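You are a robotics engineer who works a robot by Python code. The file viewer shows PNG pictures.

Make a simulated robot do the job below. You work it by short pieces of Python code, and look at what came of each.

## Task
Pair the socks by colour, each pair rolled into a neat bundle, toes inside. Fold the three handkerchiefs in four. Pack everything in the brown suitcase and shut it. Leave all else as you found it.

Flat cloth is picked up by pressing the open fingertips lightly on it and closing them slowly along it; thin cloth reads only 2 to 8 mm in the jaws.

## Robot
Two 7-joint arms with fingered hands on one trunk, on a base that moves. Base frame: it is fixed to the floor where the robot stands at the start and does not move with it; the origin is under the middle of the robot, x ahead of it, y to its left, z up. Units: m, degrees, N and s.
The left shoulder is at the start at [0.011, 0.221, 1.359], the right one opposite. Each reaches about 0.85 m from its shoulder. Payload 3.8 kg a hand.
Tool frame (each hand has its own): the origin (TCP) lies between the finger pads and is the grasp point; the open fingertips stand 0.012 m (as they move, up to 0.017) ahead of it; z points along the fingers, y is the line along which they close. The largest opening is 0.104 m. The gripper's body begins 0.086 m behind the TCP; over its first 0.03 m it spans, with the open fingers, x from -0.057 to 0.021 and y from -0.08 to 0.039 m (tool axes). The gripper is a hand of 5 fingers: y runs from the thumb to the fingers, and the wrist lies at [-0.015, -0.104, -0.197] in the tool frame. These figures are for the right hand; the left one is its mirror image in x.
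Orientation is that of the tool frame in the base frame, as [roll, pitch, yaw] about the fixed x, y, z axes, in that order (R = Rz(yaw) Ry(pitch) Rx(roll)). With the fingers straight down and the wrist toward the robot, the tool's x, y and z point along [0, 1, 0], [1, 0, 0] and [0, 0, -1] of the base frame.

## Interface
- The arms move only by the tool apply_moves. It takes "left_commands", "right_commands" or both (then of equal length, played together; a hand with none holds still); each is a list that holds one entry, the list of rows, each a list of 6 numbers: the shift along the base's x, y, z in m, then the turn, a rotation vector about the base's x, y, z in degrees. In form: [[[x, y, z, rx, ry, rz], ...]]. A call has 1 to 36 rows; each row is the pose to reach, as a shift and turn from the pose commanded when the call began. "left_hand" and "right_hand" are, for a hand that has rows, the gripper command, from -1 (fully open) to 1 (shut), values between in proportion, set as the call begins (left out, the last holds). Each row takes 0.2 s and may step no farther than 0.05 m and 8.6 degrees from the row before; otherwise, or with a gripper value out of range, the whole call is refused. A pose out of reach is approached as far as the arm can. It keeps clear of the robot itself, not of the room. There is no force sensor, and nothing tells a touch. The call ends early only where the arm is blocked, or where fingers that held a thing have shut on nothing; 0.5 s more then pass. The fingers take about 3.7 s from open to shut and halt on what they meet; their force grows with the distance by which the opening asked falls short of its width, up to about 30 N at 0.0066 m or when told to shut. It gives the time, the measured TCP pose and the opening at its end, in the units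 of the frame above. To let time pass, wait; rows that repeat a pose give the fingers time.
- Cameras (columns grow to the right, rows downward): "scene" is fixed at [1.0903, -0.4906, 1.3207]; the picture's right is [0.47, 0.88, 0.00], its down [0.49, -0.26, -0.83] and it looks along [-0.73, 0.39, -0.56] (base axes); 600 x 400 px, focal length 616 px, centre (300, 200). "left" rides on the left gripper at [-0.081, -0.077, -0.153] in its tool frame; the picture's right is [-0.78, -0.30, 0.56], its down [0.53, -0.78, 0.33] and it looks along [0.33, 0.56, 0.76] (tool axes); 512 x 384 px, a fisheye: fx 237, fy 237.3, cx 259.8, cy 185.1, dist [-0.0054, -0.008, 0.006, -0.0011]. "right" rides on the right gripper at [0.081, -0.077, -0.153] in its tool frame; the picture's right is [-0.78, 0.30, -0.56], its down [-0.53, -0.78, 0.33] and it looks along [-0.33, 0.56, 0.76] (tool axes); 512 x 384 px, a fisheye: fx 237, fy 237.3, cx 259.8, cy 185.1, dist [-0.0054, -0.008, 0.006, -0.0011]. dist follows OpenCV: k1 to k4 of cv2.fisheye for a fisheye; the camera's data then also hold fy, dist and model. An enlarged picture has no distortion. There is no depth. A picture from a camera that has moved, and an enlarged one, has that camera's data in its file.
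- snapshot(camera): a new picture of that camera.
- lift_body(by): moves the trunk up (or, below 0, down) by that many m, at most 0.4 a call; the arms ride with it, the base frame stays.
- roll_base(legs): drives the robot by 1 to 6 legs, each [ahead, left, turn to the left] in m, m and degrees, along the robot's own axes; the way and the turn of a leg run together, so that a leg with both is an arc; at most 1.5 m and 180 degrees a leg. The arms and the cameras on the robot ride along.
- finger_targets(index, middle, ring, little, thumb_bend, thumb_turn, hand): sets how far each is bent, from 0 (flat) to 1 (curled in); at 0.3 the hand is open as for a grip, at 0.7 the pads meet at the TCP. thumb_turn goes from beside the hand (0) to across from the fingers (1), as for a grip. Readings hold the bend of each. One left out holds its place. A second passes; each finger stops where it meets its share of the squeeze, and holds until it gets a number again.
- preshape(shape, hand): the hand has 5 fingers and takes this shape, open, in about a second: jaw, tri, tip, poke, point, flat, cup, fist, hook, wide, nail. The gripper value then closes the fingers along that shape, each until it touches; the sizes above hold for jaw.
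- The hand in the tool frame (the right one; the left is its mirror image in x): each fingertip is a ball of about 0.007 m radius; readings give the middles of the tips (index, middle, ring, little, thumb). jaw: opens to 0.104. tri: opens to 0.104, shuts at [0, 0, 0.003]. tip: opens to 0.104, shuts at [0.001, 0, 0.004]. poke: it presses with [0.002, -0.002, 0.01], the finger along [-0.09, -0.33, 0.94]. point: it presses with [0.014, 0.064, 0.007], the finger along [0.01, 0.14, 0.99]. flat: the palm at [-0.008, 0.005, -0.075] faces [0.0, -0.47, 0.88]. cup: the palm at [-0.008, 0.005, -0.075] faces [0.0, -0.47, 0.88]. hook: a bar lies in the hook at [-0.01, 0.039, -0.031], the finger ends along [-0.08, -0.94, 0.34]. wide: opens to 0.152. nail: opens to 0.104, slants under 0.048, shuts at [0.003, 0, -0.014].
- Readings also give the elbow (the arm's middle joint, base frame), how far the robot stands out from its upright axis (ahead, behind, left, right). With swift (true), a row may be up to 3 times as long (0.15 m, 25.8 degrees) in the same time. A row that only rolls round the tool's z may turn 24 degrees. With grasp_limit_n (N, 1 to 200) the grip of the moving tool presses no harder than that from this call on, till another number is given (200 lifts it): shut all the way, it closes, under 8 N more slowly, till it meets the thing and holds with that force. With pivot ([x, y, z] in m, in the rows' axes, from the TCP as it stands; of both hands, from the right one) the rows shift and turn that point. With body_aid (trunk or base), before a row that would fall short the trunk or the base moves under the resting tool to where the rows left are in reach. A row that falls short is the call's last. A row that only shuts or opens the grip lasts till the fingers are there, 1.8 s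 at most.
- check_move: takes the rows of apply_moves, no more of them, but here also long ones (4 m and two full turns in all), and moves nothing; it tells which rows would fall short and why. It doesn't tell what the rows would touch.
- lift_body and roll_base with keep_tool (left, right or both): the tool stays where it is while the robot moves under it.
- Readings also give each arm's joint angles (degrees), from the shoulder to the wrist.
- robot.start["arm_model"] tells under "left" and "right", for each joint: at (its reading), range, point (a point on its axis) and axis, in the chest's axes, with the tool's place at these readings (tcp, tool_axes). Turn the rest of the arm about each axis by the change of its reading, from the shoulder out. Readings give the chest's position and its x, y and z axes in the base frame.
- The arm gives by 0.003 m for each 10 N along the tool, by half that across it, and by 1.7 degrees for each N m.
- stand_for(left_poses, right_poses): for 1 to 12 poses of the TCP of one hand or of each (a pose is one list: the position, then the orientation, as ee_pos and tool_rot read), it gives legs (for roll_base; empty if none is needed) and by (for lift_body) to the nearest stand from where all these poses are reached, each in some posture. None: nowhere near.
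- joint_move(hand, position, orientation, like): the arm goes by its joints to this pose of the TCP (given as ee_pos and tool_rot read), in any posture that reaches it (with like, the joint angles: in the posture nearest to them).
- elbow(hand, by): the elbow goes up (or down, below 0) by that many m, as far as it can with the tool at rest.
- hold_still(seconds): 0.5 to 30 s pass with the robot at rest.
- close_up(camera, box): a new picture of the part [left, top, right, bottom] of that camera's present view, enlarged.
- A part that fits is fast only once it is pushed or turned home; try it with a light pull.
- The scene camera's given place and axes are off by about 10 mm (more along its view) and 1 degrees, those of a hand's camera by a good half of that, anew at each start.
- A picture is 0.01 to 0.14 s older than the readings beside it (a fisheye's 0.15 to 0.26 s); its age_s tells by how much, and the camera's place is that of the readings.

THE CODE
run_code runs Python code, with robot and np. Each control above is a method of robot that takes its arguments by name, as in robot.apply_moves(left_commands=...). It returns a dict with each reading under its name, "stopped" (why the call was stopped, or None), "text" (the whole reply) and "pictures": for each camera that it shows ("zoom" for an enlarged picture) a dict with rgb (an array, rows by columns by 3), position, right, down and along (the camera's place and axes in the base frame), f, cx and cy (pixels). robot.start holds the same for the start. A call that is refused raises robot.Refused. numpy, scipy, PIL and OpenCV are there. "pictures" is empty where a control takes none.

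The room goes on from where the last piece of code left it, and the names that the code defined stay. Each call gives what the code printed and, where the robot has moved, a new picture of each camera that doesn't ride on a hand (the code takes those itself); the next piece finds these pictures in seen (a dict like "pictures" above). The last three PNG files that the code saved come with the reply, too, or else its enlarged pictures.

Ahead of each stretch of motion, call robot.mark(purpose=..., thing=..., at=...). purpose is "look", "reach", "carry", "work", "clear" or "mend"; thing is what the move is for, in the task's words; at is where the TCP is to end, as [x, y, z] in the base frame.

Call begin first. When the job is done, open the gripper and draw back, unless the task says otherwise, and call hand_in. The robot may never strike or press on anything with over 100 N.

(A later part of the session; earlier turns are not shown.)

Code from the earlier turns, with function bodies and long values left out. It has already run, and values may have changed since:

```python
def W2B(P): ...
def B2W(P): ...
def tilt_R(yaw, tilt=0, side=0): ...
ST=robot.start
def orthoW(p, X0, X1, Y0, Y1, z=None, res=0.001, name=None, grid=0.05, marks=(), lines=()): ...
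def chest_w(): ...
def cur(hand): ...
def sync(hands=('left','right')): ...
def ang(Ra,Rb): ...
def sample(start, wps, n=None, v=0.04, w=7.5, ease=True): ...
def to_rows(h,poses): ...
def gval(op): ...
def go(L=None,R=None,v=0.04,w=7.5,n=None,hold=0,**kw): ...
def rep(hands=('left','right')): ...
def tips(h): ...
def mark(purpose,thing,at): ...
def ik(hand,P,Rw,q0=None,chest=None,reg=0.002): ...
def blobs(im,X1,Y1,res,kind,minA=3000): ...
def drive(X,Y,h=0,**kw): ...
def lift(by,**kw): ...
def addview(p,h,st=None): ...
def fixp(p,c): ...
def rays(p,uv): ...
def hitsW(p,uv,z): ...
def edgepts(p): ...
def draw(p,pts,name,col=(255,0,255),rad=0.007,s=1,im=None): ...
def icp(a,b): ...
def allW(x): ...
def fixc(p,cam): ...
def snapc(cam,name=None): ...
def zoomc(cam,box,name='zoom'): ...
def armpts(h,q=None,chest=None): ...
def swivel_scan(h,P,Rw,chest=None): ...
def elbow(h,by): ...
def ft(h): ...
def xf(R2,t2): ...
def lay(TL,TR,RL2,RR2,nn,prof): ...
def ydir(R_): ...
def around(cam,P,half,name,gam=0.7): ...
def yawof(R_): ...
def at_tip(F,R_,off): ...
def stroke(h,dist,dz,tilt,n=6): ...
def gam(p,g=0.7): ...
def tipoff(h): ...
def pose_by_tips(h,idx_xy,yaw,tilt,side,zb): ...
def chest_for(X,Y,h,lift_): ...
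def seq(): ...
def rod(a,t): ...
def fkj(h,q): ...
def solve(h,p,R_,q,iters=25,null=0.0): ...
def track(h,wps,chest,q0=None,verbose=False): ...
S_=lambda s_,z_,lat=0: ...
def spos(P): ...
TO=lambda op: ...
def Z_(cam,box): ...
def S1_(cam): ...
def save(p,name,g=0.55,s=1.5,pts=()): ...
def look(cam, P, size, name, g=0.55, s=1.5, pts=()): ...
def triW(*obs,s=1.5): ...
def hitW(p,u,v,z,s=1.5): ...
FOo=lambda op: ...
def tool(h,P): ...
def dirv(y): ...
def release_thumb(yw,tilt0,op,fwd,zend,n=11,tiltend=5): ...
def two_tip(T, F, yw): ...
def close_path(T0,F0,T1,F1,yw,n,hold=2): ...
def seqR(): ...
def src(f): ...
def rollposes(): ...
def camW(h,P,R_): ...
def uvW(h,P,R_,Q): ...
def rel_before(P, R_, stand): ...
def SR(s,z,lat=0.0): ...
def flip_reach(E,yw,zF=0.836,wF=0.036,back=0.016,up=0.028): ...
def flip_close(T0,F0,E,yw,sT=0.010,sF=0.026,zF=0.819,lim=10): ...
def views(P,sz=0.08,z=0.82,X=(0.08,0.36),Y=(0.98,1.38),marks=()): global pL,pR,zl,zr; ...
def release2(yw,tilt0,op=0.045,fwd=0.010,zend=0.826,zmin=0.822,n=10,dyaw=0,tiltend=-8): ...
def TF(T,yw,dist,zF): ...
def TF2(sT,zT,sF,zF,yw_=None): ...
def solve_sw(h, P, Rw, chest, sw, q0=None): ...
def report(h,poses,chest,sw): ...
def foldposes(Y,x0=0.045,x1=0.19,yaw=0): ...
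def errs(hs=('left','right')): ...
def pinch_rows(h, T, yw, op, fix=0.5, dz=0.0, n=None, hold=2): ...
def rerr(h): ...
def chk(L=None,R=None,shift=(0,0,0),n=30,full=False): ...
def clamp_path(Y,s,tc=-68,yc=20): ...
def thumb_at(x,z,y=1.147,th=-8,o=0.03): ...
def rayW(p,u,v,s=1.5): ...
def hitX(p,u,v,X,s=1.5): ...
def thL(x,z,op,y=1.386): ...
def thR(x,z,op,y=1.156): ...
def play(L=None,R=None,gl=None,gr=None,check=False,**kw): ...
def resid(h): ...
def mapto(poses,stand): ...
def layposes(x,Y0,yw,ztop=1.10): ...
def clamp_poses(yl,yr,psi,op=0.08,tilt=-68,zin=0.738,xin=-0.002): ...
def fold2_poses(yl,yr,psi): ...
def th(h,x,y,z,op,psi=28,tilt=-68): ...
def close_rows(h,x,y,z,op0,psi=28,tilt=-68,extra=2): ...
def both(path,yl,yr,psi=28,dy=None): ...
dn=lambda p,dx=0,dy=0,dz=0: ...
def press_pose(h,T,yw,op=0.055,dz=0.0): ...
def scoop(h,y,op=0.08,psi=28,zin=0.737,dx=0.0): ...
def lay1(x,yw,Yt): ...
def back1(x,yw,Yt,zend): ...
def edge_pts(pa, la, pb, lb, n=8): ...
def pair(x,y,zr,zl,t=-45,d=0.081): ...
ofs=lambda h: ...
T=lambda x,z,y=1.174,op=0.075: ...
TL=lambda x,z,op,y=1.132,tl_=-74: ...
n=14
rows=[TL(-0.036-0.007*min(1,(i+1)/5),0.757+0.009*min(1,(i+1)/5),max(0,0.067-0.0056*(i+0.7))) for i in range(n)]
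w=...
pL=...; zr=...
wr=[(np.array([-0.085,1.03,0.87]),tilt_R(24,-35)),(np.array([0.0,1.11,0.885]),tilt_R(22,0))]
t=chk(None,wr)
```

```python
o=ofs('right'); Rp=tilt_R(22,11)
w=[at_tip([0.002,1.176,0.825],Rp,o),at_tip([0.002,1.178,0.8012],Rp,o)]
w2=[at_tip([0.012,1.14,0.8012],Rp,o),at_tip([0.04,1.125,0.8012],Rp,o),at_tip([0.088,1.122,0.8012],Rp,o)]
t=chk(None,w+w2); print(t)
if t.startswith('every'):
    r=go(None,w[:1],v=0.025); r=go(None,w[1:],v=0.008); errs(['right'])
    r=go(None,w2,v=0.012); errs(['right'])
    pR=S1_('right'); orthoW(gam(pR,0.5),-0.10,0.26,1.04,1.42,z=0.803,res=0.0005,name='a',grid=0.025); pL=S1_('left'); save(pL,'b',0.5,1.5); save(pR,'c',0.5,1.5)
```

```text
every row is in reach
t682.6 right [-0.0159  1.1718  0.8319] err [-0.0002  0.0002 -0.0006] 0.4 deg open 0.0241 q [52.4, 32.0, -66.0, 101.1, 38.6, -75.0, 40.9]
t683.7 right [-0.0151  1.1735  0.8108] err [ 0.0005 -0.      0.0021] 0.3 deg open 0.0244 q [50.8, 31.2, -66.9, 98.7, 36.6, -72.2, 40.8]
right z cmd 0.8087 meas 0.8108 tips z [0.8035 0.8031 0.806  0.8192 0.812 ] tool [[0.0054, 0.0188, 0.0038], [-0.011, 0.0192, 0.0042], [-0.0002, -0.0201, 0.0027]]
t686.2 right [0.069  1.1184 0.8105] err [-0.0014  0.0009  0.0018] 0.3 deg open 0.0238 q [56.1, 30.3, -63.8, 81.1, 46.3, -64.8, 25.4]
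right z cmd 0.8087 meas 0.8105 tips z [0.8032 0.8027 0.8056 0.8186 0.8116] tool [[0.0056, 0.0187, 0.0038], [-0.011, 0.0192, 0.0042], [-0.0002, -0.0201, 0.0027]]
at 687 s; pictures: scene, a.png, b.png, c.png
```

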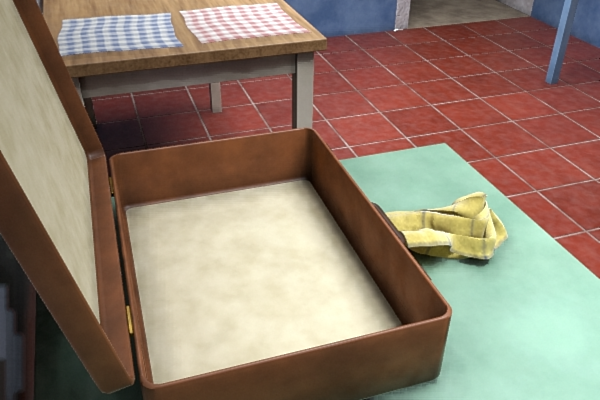

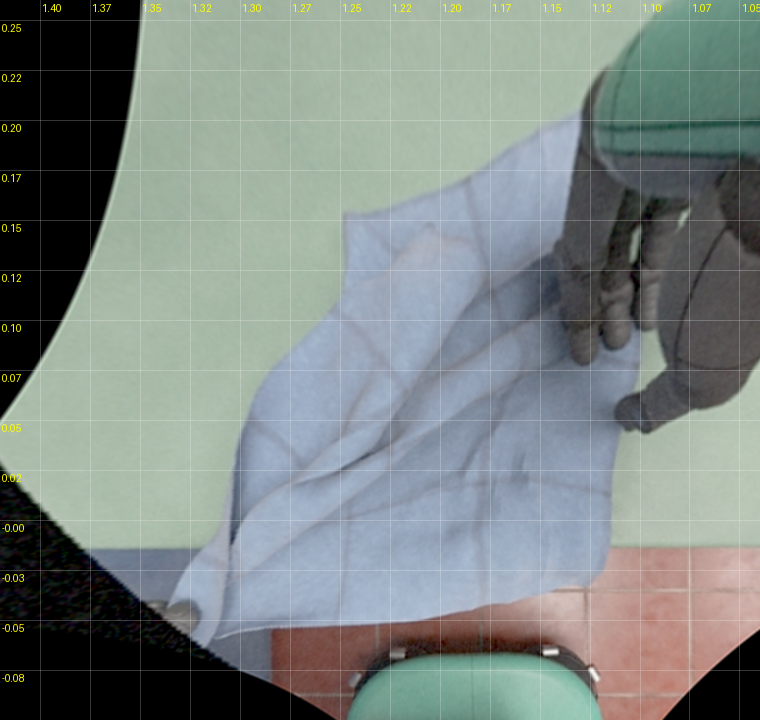

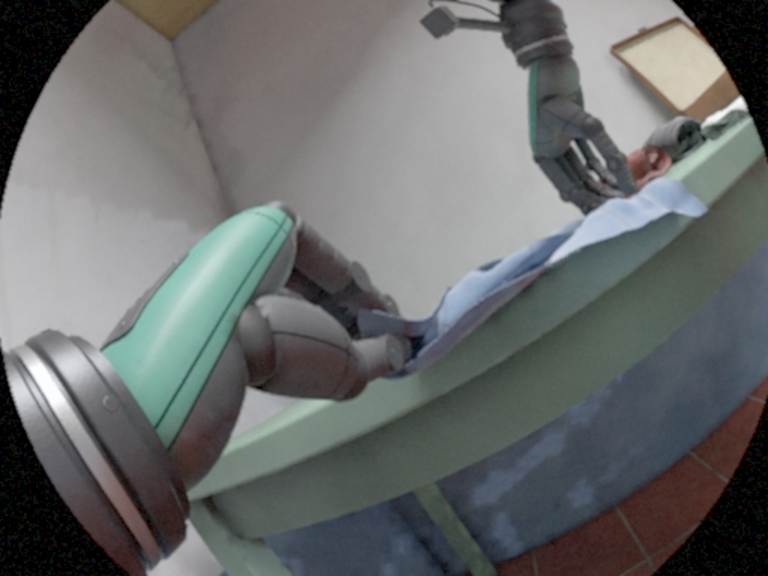

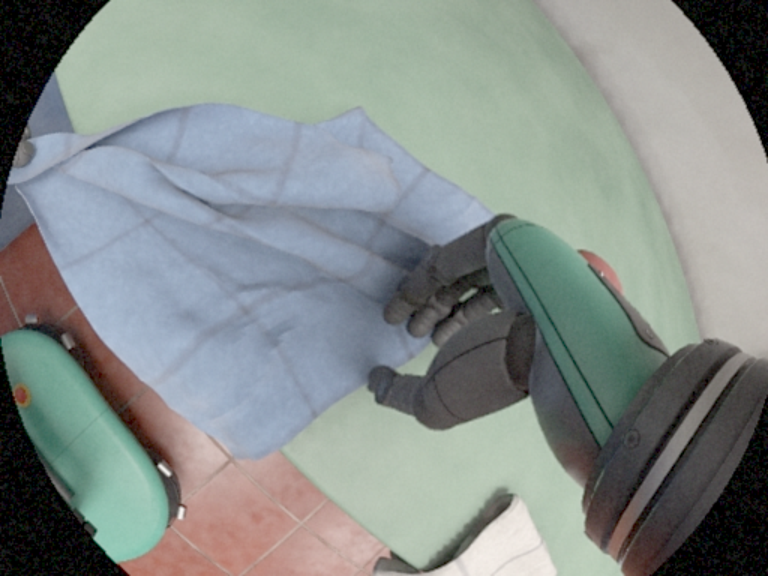

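```python
w=[(np.array([-0.040,1.36,0.822]),tilt_R(-6,-64)),(np.array([-0.038,1.405,0.818]),tilt_R(-2,-64)),(np.array([-0.075,1.42,0.82]),tilt_R(-4,-62))]
t=chk(w,None); print(t)
if t.startswith('every'):
    mark('mend','blue handkerchief',w[-1][0])
    r=go([(np.array([-0.046,1.333,0.82]),tilt_R(-9,-64))],None,n=3,gl=gval(0.035))
    r=go(w,None,v=0.01); print(ST['stands out'])
    pR=S1_('right'); orthoW(gam(pR,0.5),-0.10,0.26,1.04,1.42,z=0.803,res=0.0005,name='a',grid=0.025); pL=S1_('left'); save(pL,'b',0.5,1.5); zl=look('left',[-0.02,1.34,0.79],0.07,'c',g=0.45)
```

```text
every row is in reach
t687.6 left [-0.0464  1.3328  0.8201] err [-0.0004 -0.0002  0.0001] 0.3 deg open 0.0354 q [25.4, 47.4, -81.8, 100.7, -87.4, -67.9, 129.5]
t690.6 left [-0.0752  1.4199  0.8203] err [-0.0002 -0.0001  0.0003] 0.3 deg open 0.0354 q [22.1, 59.7, -82.0, 106.6, -85.6, -72.9, 133.9]
[0.63, 0.37, 0.53, 0.42]
at 691 s; pictures: scene, a.png, b.png, c.png
```

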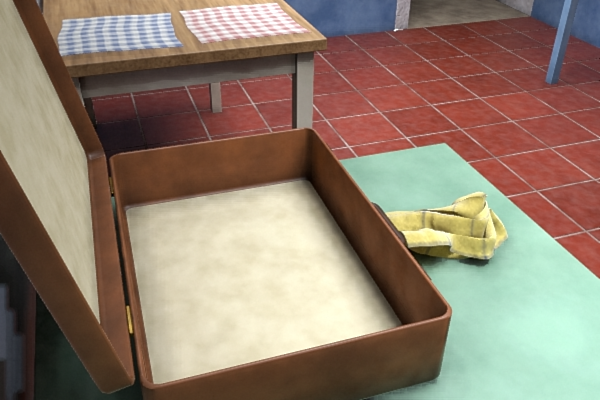

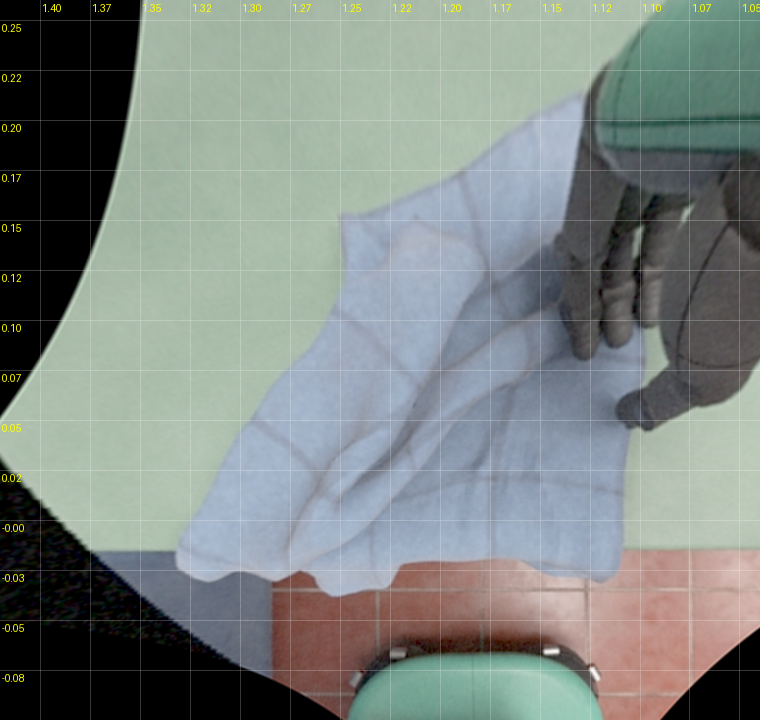

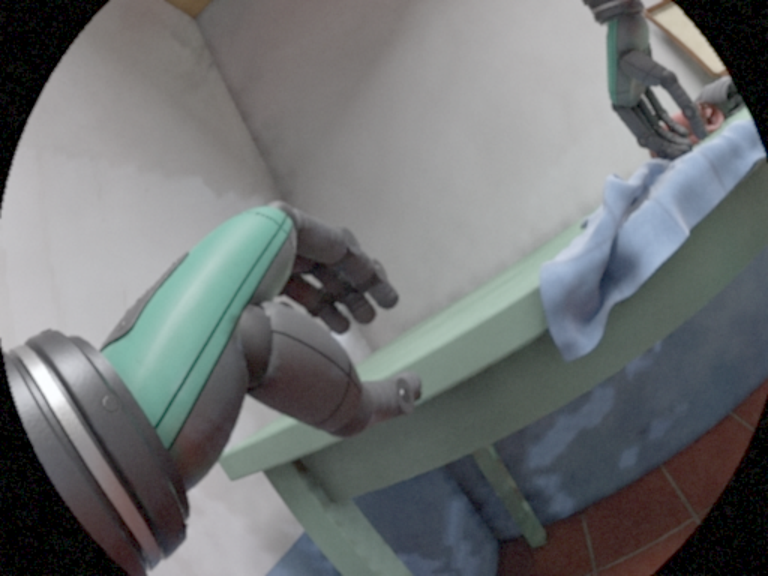

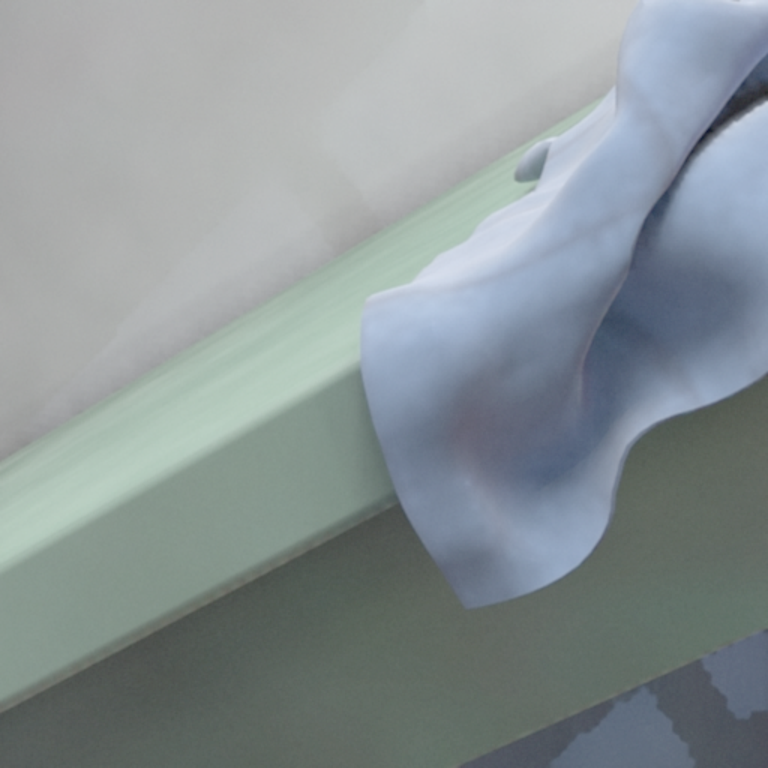

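```python
wr=[at_tip([0.085,1.122,0.83],Rp,o),(np.array([-0.05,1.13,0.86]),tilt_R(20,-25)),(np.array([-0.085,1.13,0.815]),tilt_R(17,-60))]
wl=[(np.array([-0.085,1.335,0.81]),tilt_R(-15,-62))]
t=chk(wl,wr); print(t)
if t.startswith('every'):
    mark('reach','blue handkerchief',wr[-1][0])
    r=go(wl,wr,v=0.03,gl=gval(0.088),gr=gval(0.078)); print(ST['stands out'])
    zl=look('left',[-0.02,1.23,0.77],0.14,'a',g=0.45); zr=look('right',[-0.02,1.23,0.77],0.14,'b',g=0.45)
```

```text
every row is in reach
t693.5 left [-0.0852  1.3347  0.8108] err [-0.0002 -0.0003  0.0008] 0.2 deg open 0.0884 q [23.5, 52.8, -84.5, 104.3, -92.2, -66.1, 133.2]
t693.5 right [-0.0853  1.1301  0.8144] err [-0.0003  0.0001 -0.0006] 0.3 deg open 0.0792 q [4.6, 44.7, -62.6, 106.7, -97.9, -54.4, 125.1]
[0.46, 0.37, 0.51, 0.48]
at 693 s; pictures: scene, a.png, b.png
```

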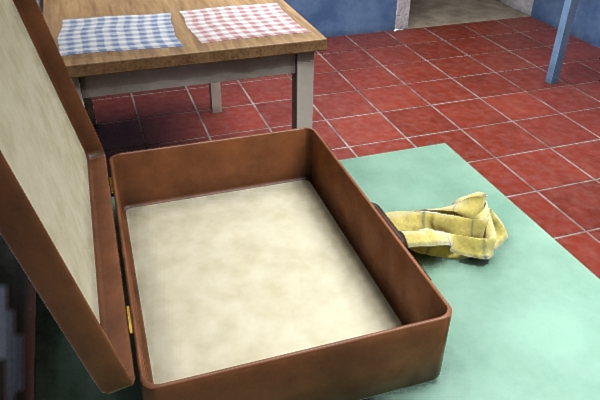

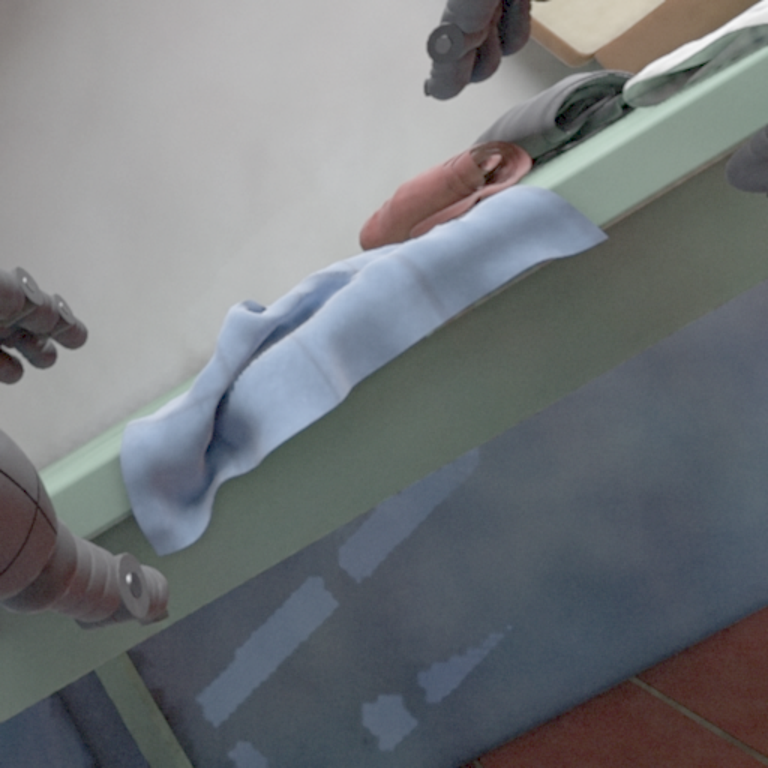

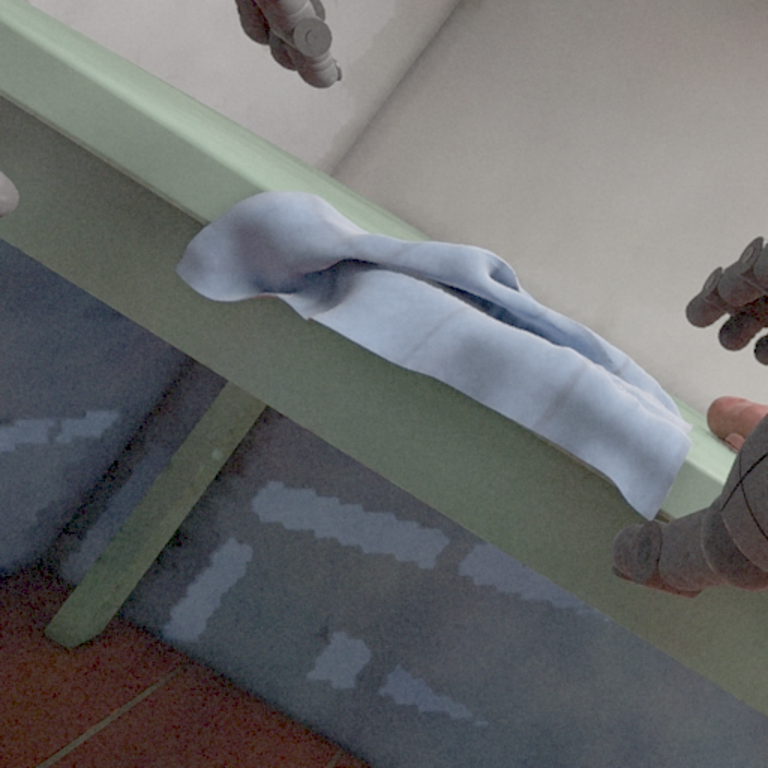

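```python
for nm,a,b in [('left corner',(160,556),(177,270)),('left low',(200,535),(222,301)),('right corner',(608,237),(651,521)),('right in',(548,261),(606,477)),('q3',(445,321),(535,430)),('mid',(345,396),(403,368)),('left top',(123,440),(262,194))]:
    print(nm,triW((zl,*a),(zr,*b)))
```

```text
left corner (array([-0.0207,  1.3487,  0.744 ]), array([0.0017, 0.0017]))
left low (array([-0.0169,  1.3272,  0.7418]), array([0.0017, 0.0017]))
right corner (array([-0.0279,  1.107 ,  0.7649]), array([0.0007, 0.0007]))
right in (array([-0.0326,  1.1358,  0.7709]), array([0.0016, 0.0016]))
q3 (array([-0.0143,  1.1752,  0.7679]), array([0.0012, 0.0012]))
mid (array([-0.0323,  1.2375,  0.7648]), array([0.0005, 0.0005]))
left top (array([-0.0294,  1.3331,  0.7973]), array([0.0018, 0.0018]))
at 693 s; pictures: none, as the robot has not moved
```

```python
yl,yr=1.321,1.131
TL=lambda x,z,op,y=yl: th('left',x,y,z,op,15,-73); TR=lambda x,z,op,y=yr: th('right',x,y,z,op,15,-70)
aL=[TL(-0.06,0.728,0.088,yl+0.005),TL(-0.045,0.724,0.088,yl+0.004),TL(0.0,0.724,0.088)]
aR=[TR(-0.06,0.748,0.078,yr-0.005),TR(-0.045,0.744,0.078,yr-0.004),TR(-0.004,0.744,0.078)]
opsL=[0.084,0.079,0.073,0.068]+[0.066]*8; opsR=[0.074,0.069,0.063,0.060]+[0.060]*8
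pl=[(0,0.730),(0,0.736),(0,0.742),(-0.002,0.748),(-0.009,0.751),(-0.016,0.753),(-0.023,0.757),(-0.029,0.762),(-0.034,0.768),(-0.039,0.774),(-0.042,0.780),(-0.044,0.785)]
pr=[(-0.004,0.746),(-0.005,0.748),(-0.007,0.750),(-0.010,0.751),(-0.015,0.752),(-0.020,0.756),(-0.024,0.762),(-0.027,0.768),(-0.029,0.774),(-0.031,0.780),(-0.032,0.786),(-0.032,0.791)]
sL=[TL(x,z,op) for (x,z),op in zip(pl,opsL)]; sR=[TR(x,z,op) for (x,z),op in zip(pr,opsR)]
t=chk(aL+sL,aR+sR,n=36); print(t)
if t.startswith('every'):
    r=go(aL,aR,v=0.018,w=5); print(tips('left').round(3))
    if max(resid('left')[0],resid('right')[0])<0.004:
        r=play(sL,sR,gl=gval(0.066),gr=gval(0.060))
    zl=look('left',[-0.035,1.13,0.79],0.05,'a',g=0.45); zr=look('right',[-0.04,1.32,0.79],0.05,'b',g=0.45); z3=look('left',[-0.04,1.32,0.79],0.05,'c',g=0.45)
```

```text
every row is in reach
t695.6 left [0.012  1.3182 0.7752] err [0.0001 0.0004 0.0006] 0.2 deg open 0.0884 q [30.8, 32.1, -83.6, 69.2, -102.5, -70.7, 151.9]
t695.6 right [0.0086 1.1346 0.7885] err [-0.0002  0.0002 -0.0007] 0.3 deg open 0.0792 q [17.7, 30.6, -64.6, 78.6, -109.2, -59.4, 142.8]
[[0.029 1.308 0.824]
 [0.033 1.325 0.823]
 [0.035 1.34  0.825]
 [0.023 1.36  0.829]
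 [0.    1.321 0.724]]
t698.4 left [-0.0357  1.3182  0.825 ] err [-0.0005 -0.0005 -0.0001] 0.1 deg open 0.0681 q [28.2, 43.6, -84.1, 91.3, -99.1, -70.8, 140.6]
t698.4 right [-0.0228  1.133   0.827 ] err [-0.0006 -0.0006 -0.0007] 0.4 deg open 0.0594 q [12.7, 37.3, -62.6, 93.7, -105.6, -58.0, 134.3]
at 698 s; pictures: scene, a.png, b.png, c.png
```

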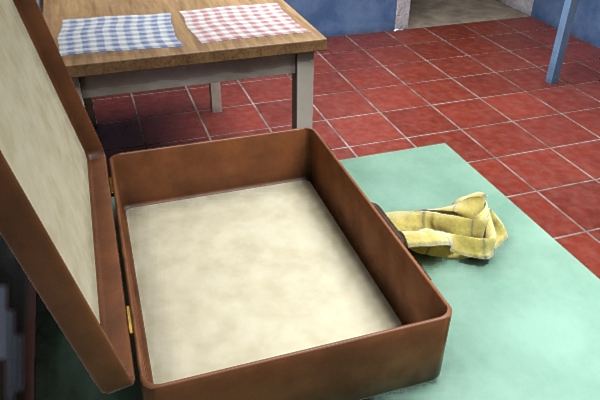

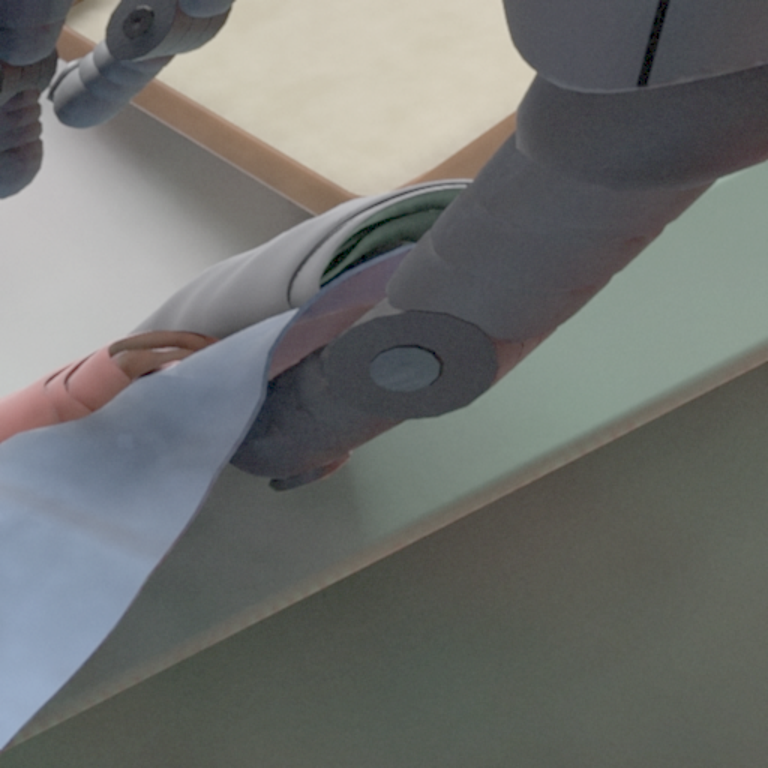

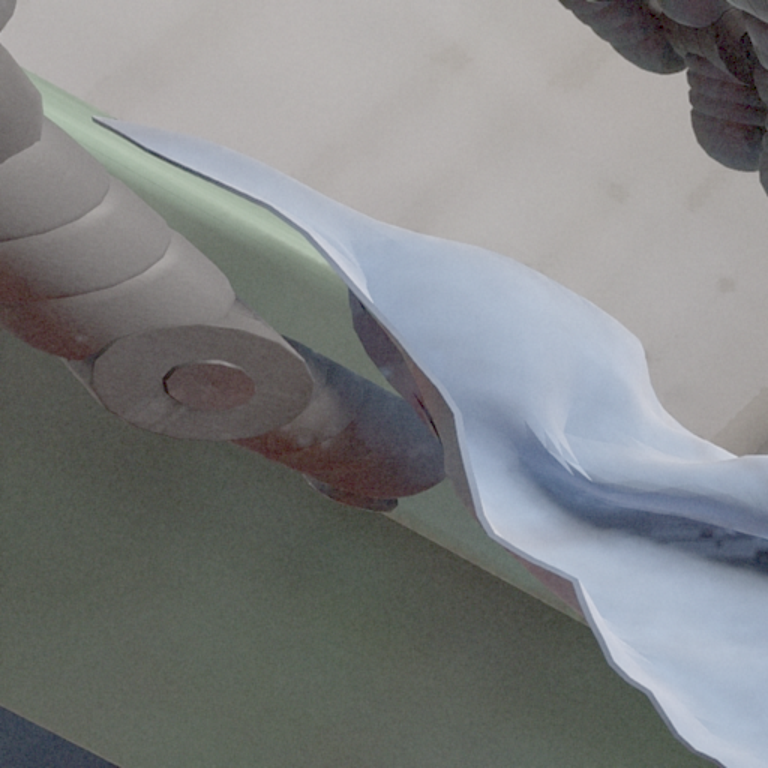

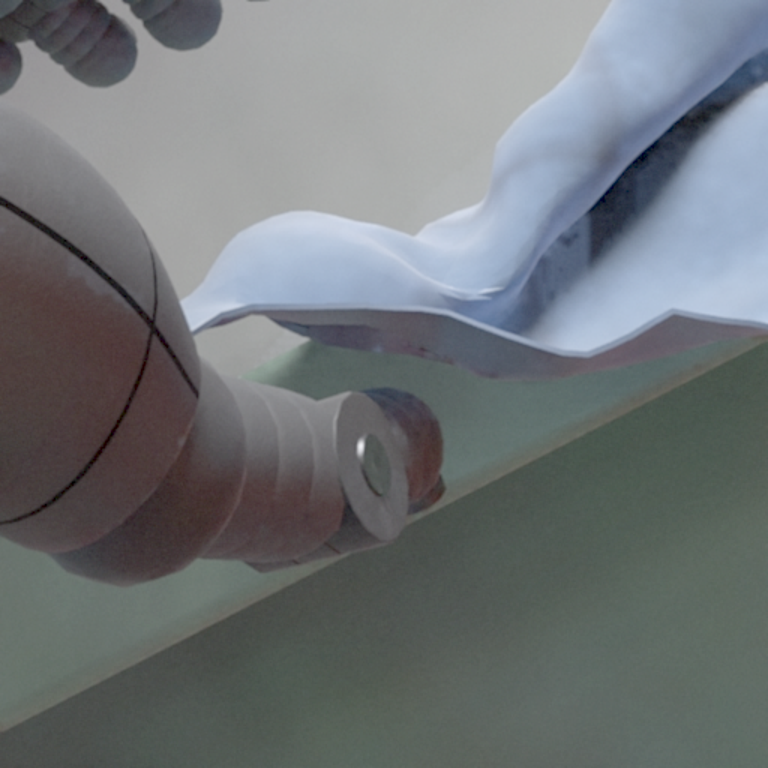

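```python
for nm,a,b in [('e1',(245,307),(270,207)),('e2',(443,311),(372,308)),('e3',(587,355),(457,413)),('e2b',(443,311),(457,413)),('e3b',(587,355),(492,535)),('e4',(672,312),(577,582))]:
    print(nm,triW((z3,*a),(zr,*b)))
print([hitX(zr,93,119,x) for x in (-0.055,-0.065)],tips('left').round(3))
```

```text
e1 (array([-0.0731,  1.325 ,  0.8054]), array([0.0011, 0.0011]))
e2 (array([-0.0766,  1.3038,  0.7977]), array([0.0043, 0.0043]))
e3 (array([-0.0724,  1.2921,  0.7889]), array([0.0067, 0.0067]))
e2b (array([-0.0565,  1.306 ,  0.7936]), array([0.0003, 0.0003]))
e3b (array([-0.0544,  1.2926,  0.7811]), array([0.0005, 0.0005]))
e4 (array([-0.0528,  1.2807,  0.7808]), array([0.0004, 0.0004]))
[array([-0.055 ,  1.3709,  0.8045]), array([-0.065 ,  1.3578,  0.8049])] [[-0.022  1.307  0.862]
 [-0.018  1.325  0.862]
 [-0.016  1.34   0.863]
 [-0.023  1.359  0.869]
 [-0.045  1.321  0.786]]
at 698 s; pictures: none, as the robot has not moved
```

```python
n=14
rowsL=[TL(-0.044-0.008*min(1,(i+1)/5),0.785+0.007*min(1,(i+1)/5),max(0,0.067-0.0056*(i+0.7)),yl-0.004*min(1,(i+1)/5)) for i in range(n)]
rowsR=[TR(-0.032,0.791,max(0,0.060-0.0056*(i+0.7))) for i in range(n)]
r=play(rowsL,rowsR,gl=1,gr=1,grasp_limit_n=12); ft('left'); ft('right')
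zl=look('left',[-0.035,1.13,0.795],0.045,'a',g=0.45); zr=look('right',[-0.05,1.32,0.80],0.045,'b',g=0.45)
```

```text
t701.7 left [-0.0527  1.3171  0.801 ] err [-0.0002 -0.      0.0005] 0.2 deg open 0.0 q [26.1, 41.4, -85.2, 87.1, -101.4, -73.8, 142.4]
t701.7 right [-0.0325  1.1308  0.8001] err [-0.0005 -0.0002  0.0006] 0.4 deg open 0.0 q [12.5, 35.3, -64.5, 88.0, -108.6, -61.3, 138.1]
left tips [[-0.0072, 0.0017, 0.0043], [0.0108, 0.0008, 0.005], [0.0262, -0.0008, -0.0001], [0.0432, 0.0434, -0.0125], [-0.0005, -0.0089, 0.0042]] [0.7, 0.71, 0.72, 0.44, 0.7, 1.0] z [0.8014 0.8003 0.8002 0.8461 0.7913]
right tips [[0.0083, 0.0, 0.0034], [-0.0106, 0.0018, 0.006], [-0.027, 0.0005, 0.0004], [-0.0424, 0.0414, -0.0119], [-0.0025, -0.008, 0.0028]] [0.71, 0.71, 0.72, 0.46, 0.69, 1.0] z [0.7989 0.7998 0.8006 0.8434 0.7916]
at 702 s; pictures: scene, a.png, b.png
```

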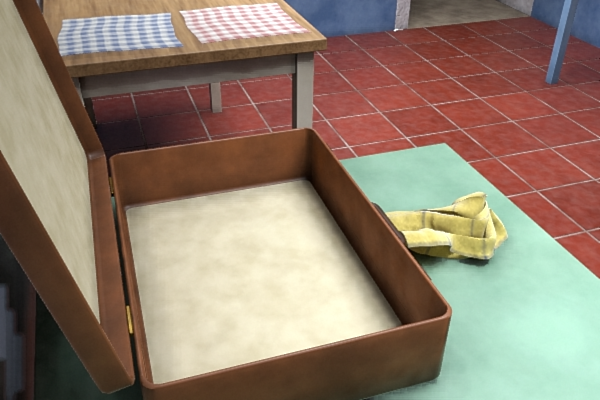

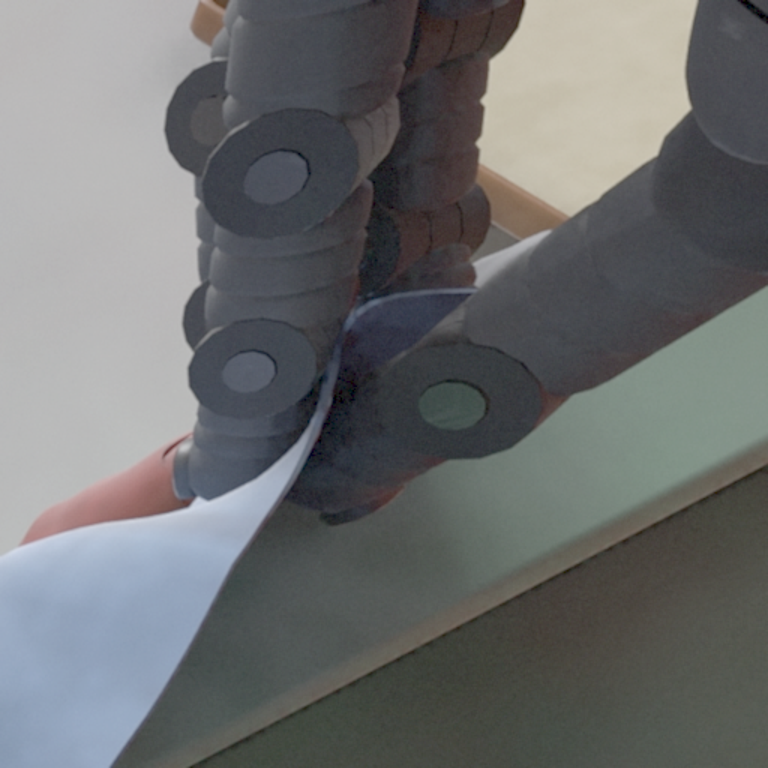

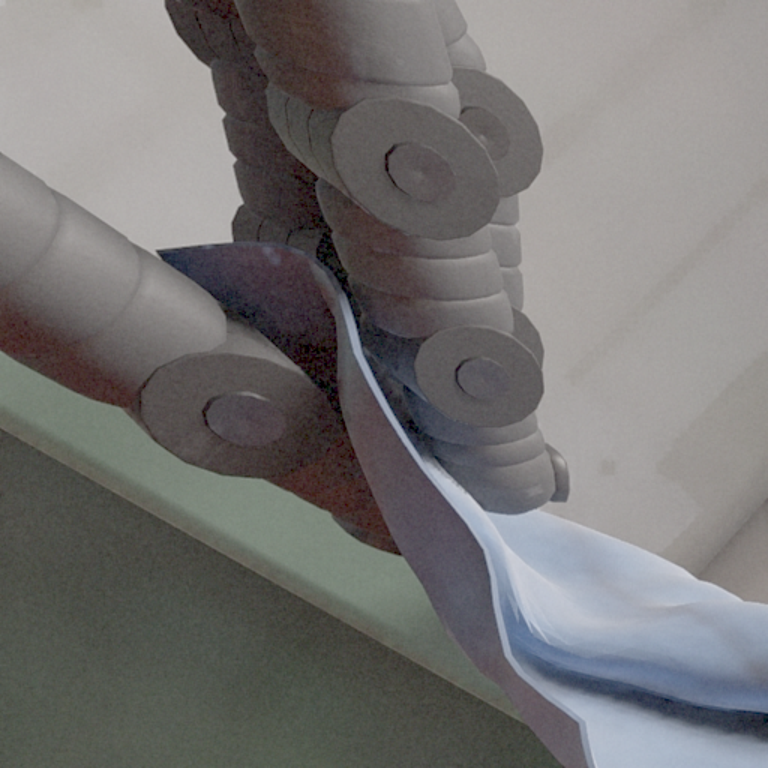

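```python
hL=[(np.array([-0.04,1.325,0.835]),tilt_R(-15,-62)),(np.array([0.0,1.338,0.98]),tilt_R(-10,-35)),(np.array([0.03,1.340,1.11]),tilt_R(-10,-25))]
hR=[(np.array([-0.032,1.128,0.833]),tilt_R(15,-60)),(np.array([0.0,1.122,0.978]),tilt_R(10,-35)),(np.array([0.03,1.120,1.108]),tilt_R(10,-25))]
t=chk(hL,hR); print(t)
if t.startswith('every'):
    mark('work','blue handkerchief',hR[-1][0])
    r=go(hL,hR,v=0.03,w=6)
    print(B2W(ST['left_elbow']),B2W(ST['right_elbow']),ST['stands out'])
    pL=S1_('left'); pR=S1_('right')
    save(pL,'a',0.5,1.5); save(pR,'b',0.5,1.5)
```

```text
every row is in reach
t705.0 left [0.0298 1.3395 1.1106] err [-0.0002 -0.0005  0.0006] 0.2 deg open 0.0 q [73.1, 56.7, -59.0, 127.7, 37.4, -70.1, 57.0]
t705.0 right [0.0296 1.1199 1.1076] err [-0.0004 -0.0001 -0.0004] 0.3 deg open 0.0 q [52.2, 37.1, -38.0, 128.3, 22.8, -86.9, 45.2]
[-0.2995  1.6597  1.1499] [-0.253   0.8268  1.055 ] [0.58, 0.37, 0.52, 0.45]
at 705 s; pictures: scene, a.png, b.png
```

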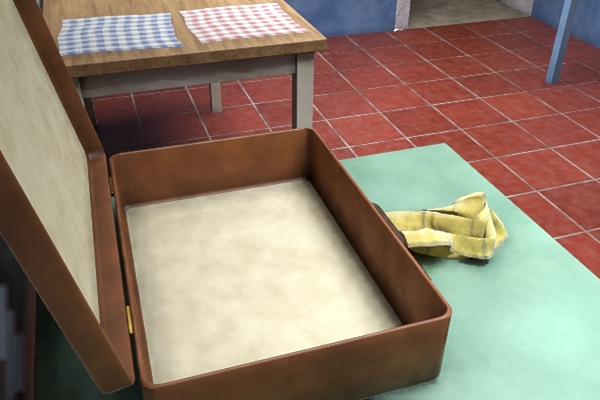

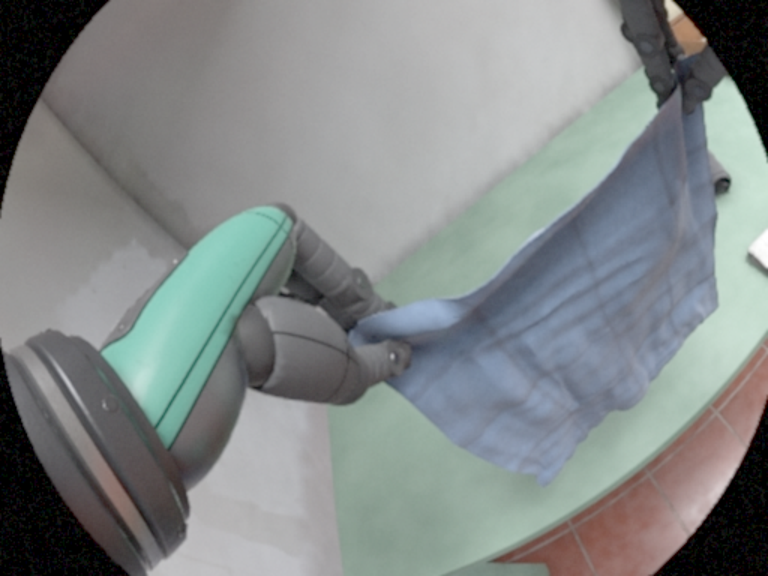

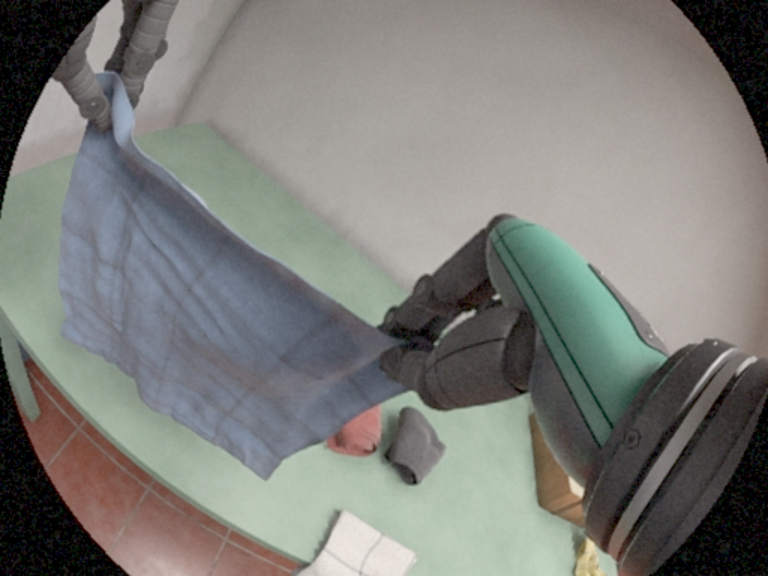

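```python
pL=S1_('left'); pR=S1_('right')
print('BL',triW((pL,546,486),(pR,62,335)),'BR',triW((pL,718,307),(pR,266,480)))
zl=look('left',[0.04,1.22,1.09],0.10,'a',g=0.45); zr=look('right',[0.04,1.24,1.09],0.10,'b',g=0.45); save(pR,'c',0.45,1.5)
```

```text
BL (array([0.0096, 1.3507, 0.8558]), array([0.0007, 0.0007])) BR (array([0.0427, 1.082 , 0.84  ]), array([0.0005, 0.0005]))
at 708 s; pictures: a.png, b.png, c.png
```

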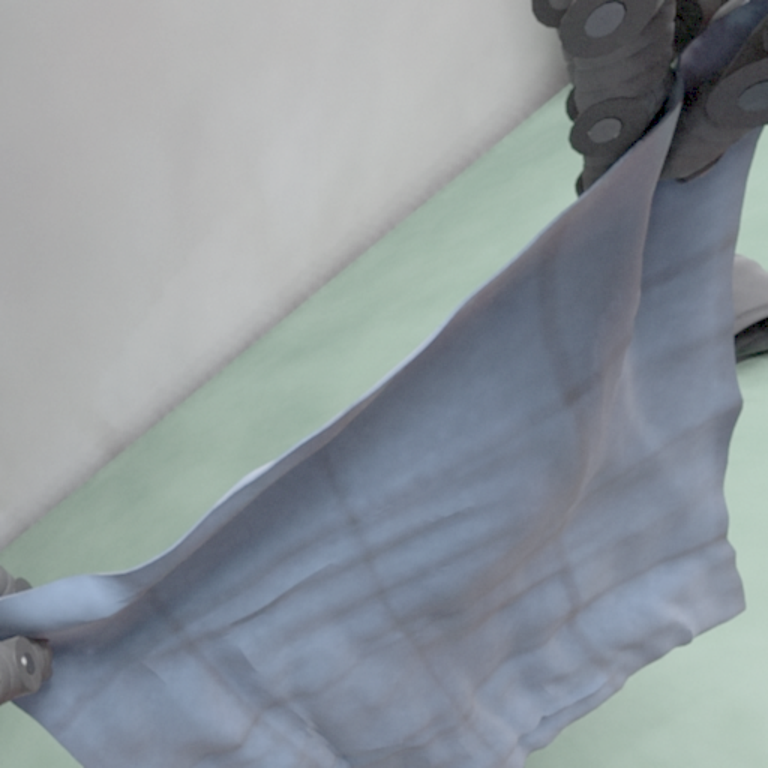

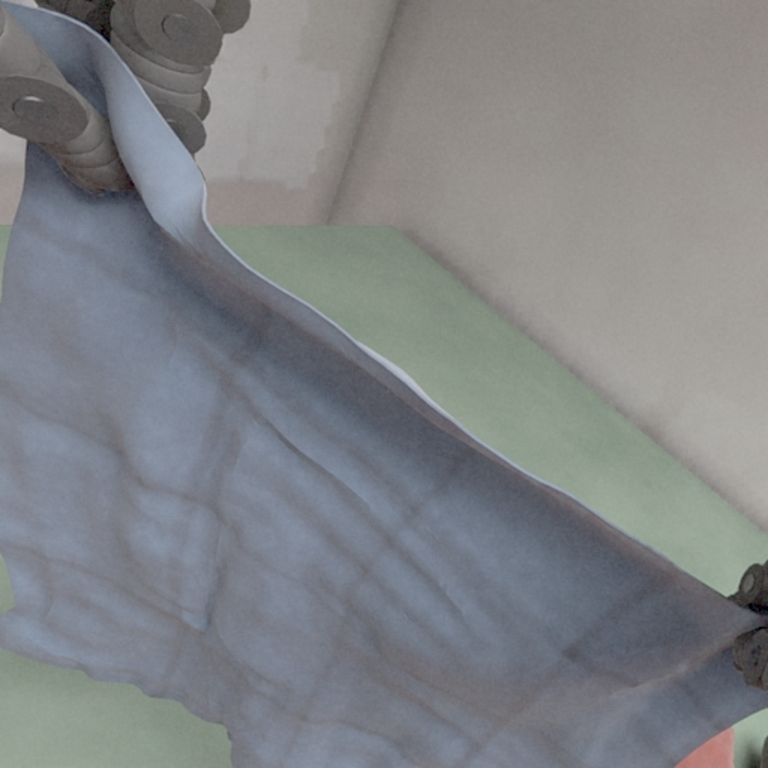

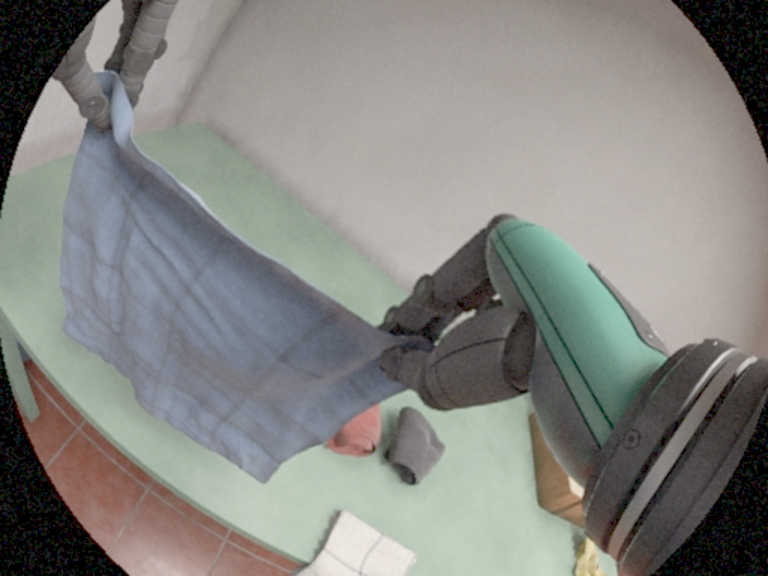

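```python
st2=(-0.40,0.92,50); xL,xR=-0.034,0.196; Yt=1.19
L0=[dn(p,0,0,-0.005) for p in lay1(xL,76,Yt)]; R0=[dn(p,0,0,0.004) for p in lay1(xR,95,Yt)]
t=chk(mapto(L0+back1(xL,76,Yt,0.815),st2),mapto(R0+back1(xR,95,Yt,0.828),st2),n=36); print(t)
if t.startswith('every'):
    mark('carry','blue handkerchief',R0[0][0])
    r=drive(*st2); print(r.get('stopped'))
    r=go(L0[:1],R0[:1],v=0.025,w=5)
    pL=S1_('left'); pR=S1_('right')
    save(pL,'a',0.5,1.5); save(pR,'b',0.5,1.5)
```

```text
every row is in reach
base [-0.3978  0.9234 50.5   ]
t710.5 left [-0.1583  1.4041  1.1097] err [0. 0. 0.] 0.0 deg open 0.0 q [73.1, 56.8, -59.1, 127.7, 37.3, -70.0, 57.1]
t710.5 right [0.0062 1.2586 1.1073] err [0. 0. 0.] 0.0 deg open 0.0 q [52.1, 37.2, -38.0, 128.3, 22.8, -86.8, 45.3]
None
t713.5 left [-0.0328  1.1631  1.078 ] err [ 0.0012 -0.0019  0.001 ] 0.4 deg open 0.0 q [110.8, -11.8, -97.2, 93.3, 57.5, -115.2, 121.9]
t713.5 right [0.1956 1.1642 1.0862] err [-0.0004 -0.0008  0.0002] 0.5 deg open 0.0 q [43.3, 57.4, -14.4, 92.0, 94.5, -66.0, -32.7]
at 713 s; pictures: scene, a.png, b.png
```

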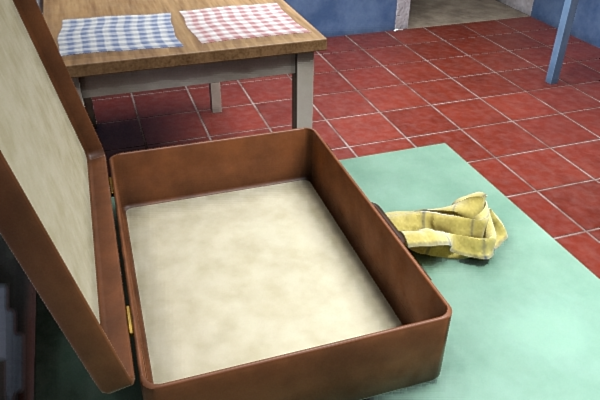

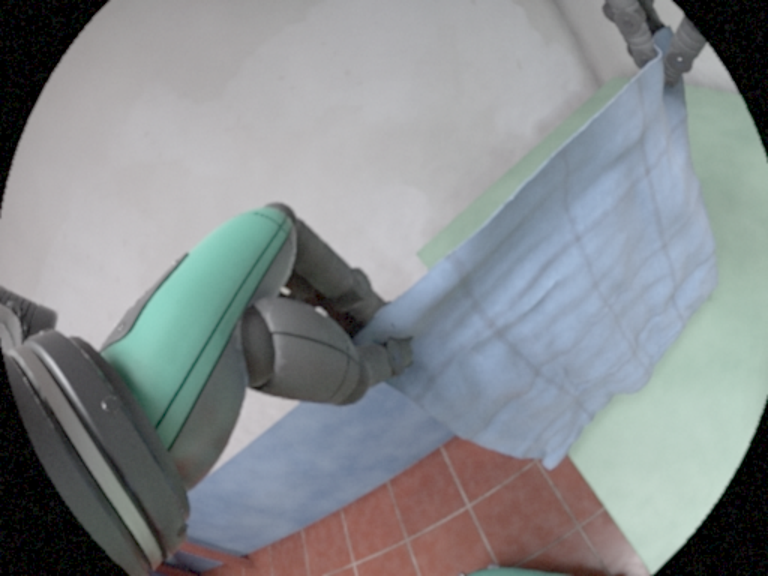

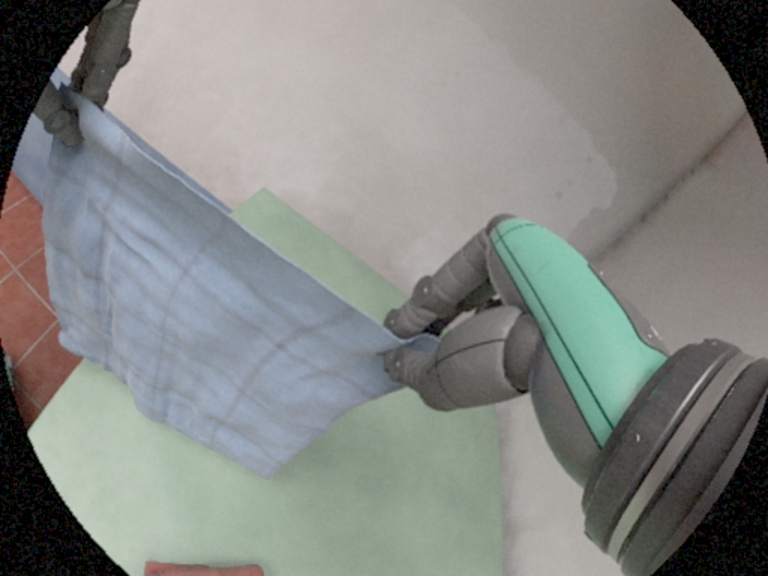

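```python
ft('left'); ft('right')
bl=triW((pL,549,470),(pR,58,338)); br=triW((pL,717,282),(pR,268,479)); bm=triW((pL,636,392),(pR,148,415))
print(bl,br,bm)
zl=look('left',[0.196,1.165,1.08],0.04,'a',g=0.45); zr=look('right',[-0.034,1.165,1.075],0.04,'b',g=0.45)
```

```text
left tips [[-0.0072, 0.0017, 0.0043], [0.0105, 0.0014, 0.0041], [0.0262, -0.0008, -0.0001], [0.0432, 0.0434, -0.0125], [-0.002, -0.0085, 0.0035]] [0.7, 0.71, 0.72, 0.44, 0.7, 1.0] z [1.0746 1.0747 1.0778 1.1058 1.0716]
right tips [[0.0075, -0.0022, 0.0028], [-0.0111, 0.0028, 0.0062], [-0.027, 0.0005, 0.0004], [-0.0416, 0.0213, -0.0117], [-0.0045, -0.0063, 0.0028]] [0.72, 0.7, 0.72, 0.61, 0.7, 1.0] z [1.0828 1.0815 1.0859 1.105  1.0812]
(array([-0.0333,  1.1388,  0.8503]), array([0.0027, 0.0027])) (array([0.2268, 1.1537, 0.841 ]), array([0.0008, 0.0008])) (array([0.0842, 1.1561, 0.8032]), array([0.0005, 0.0005]))
at 717 s; pictures: a.png, b.png
```

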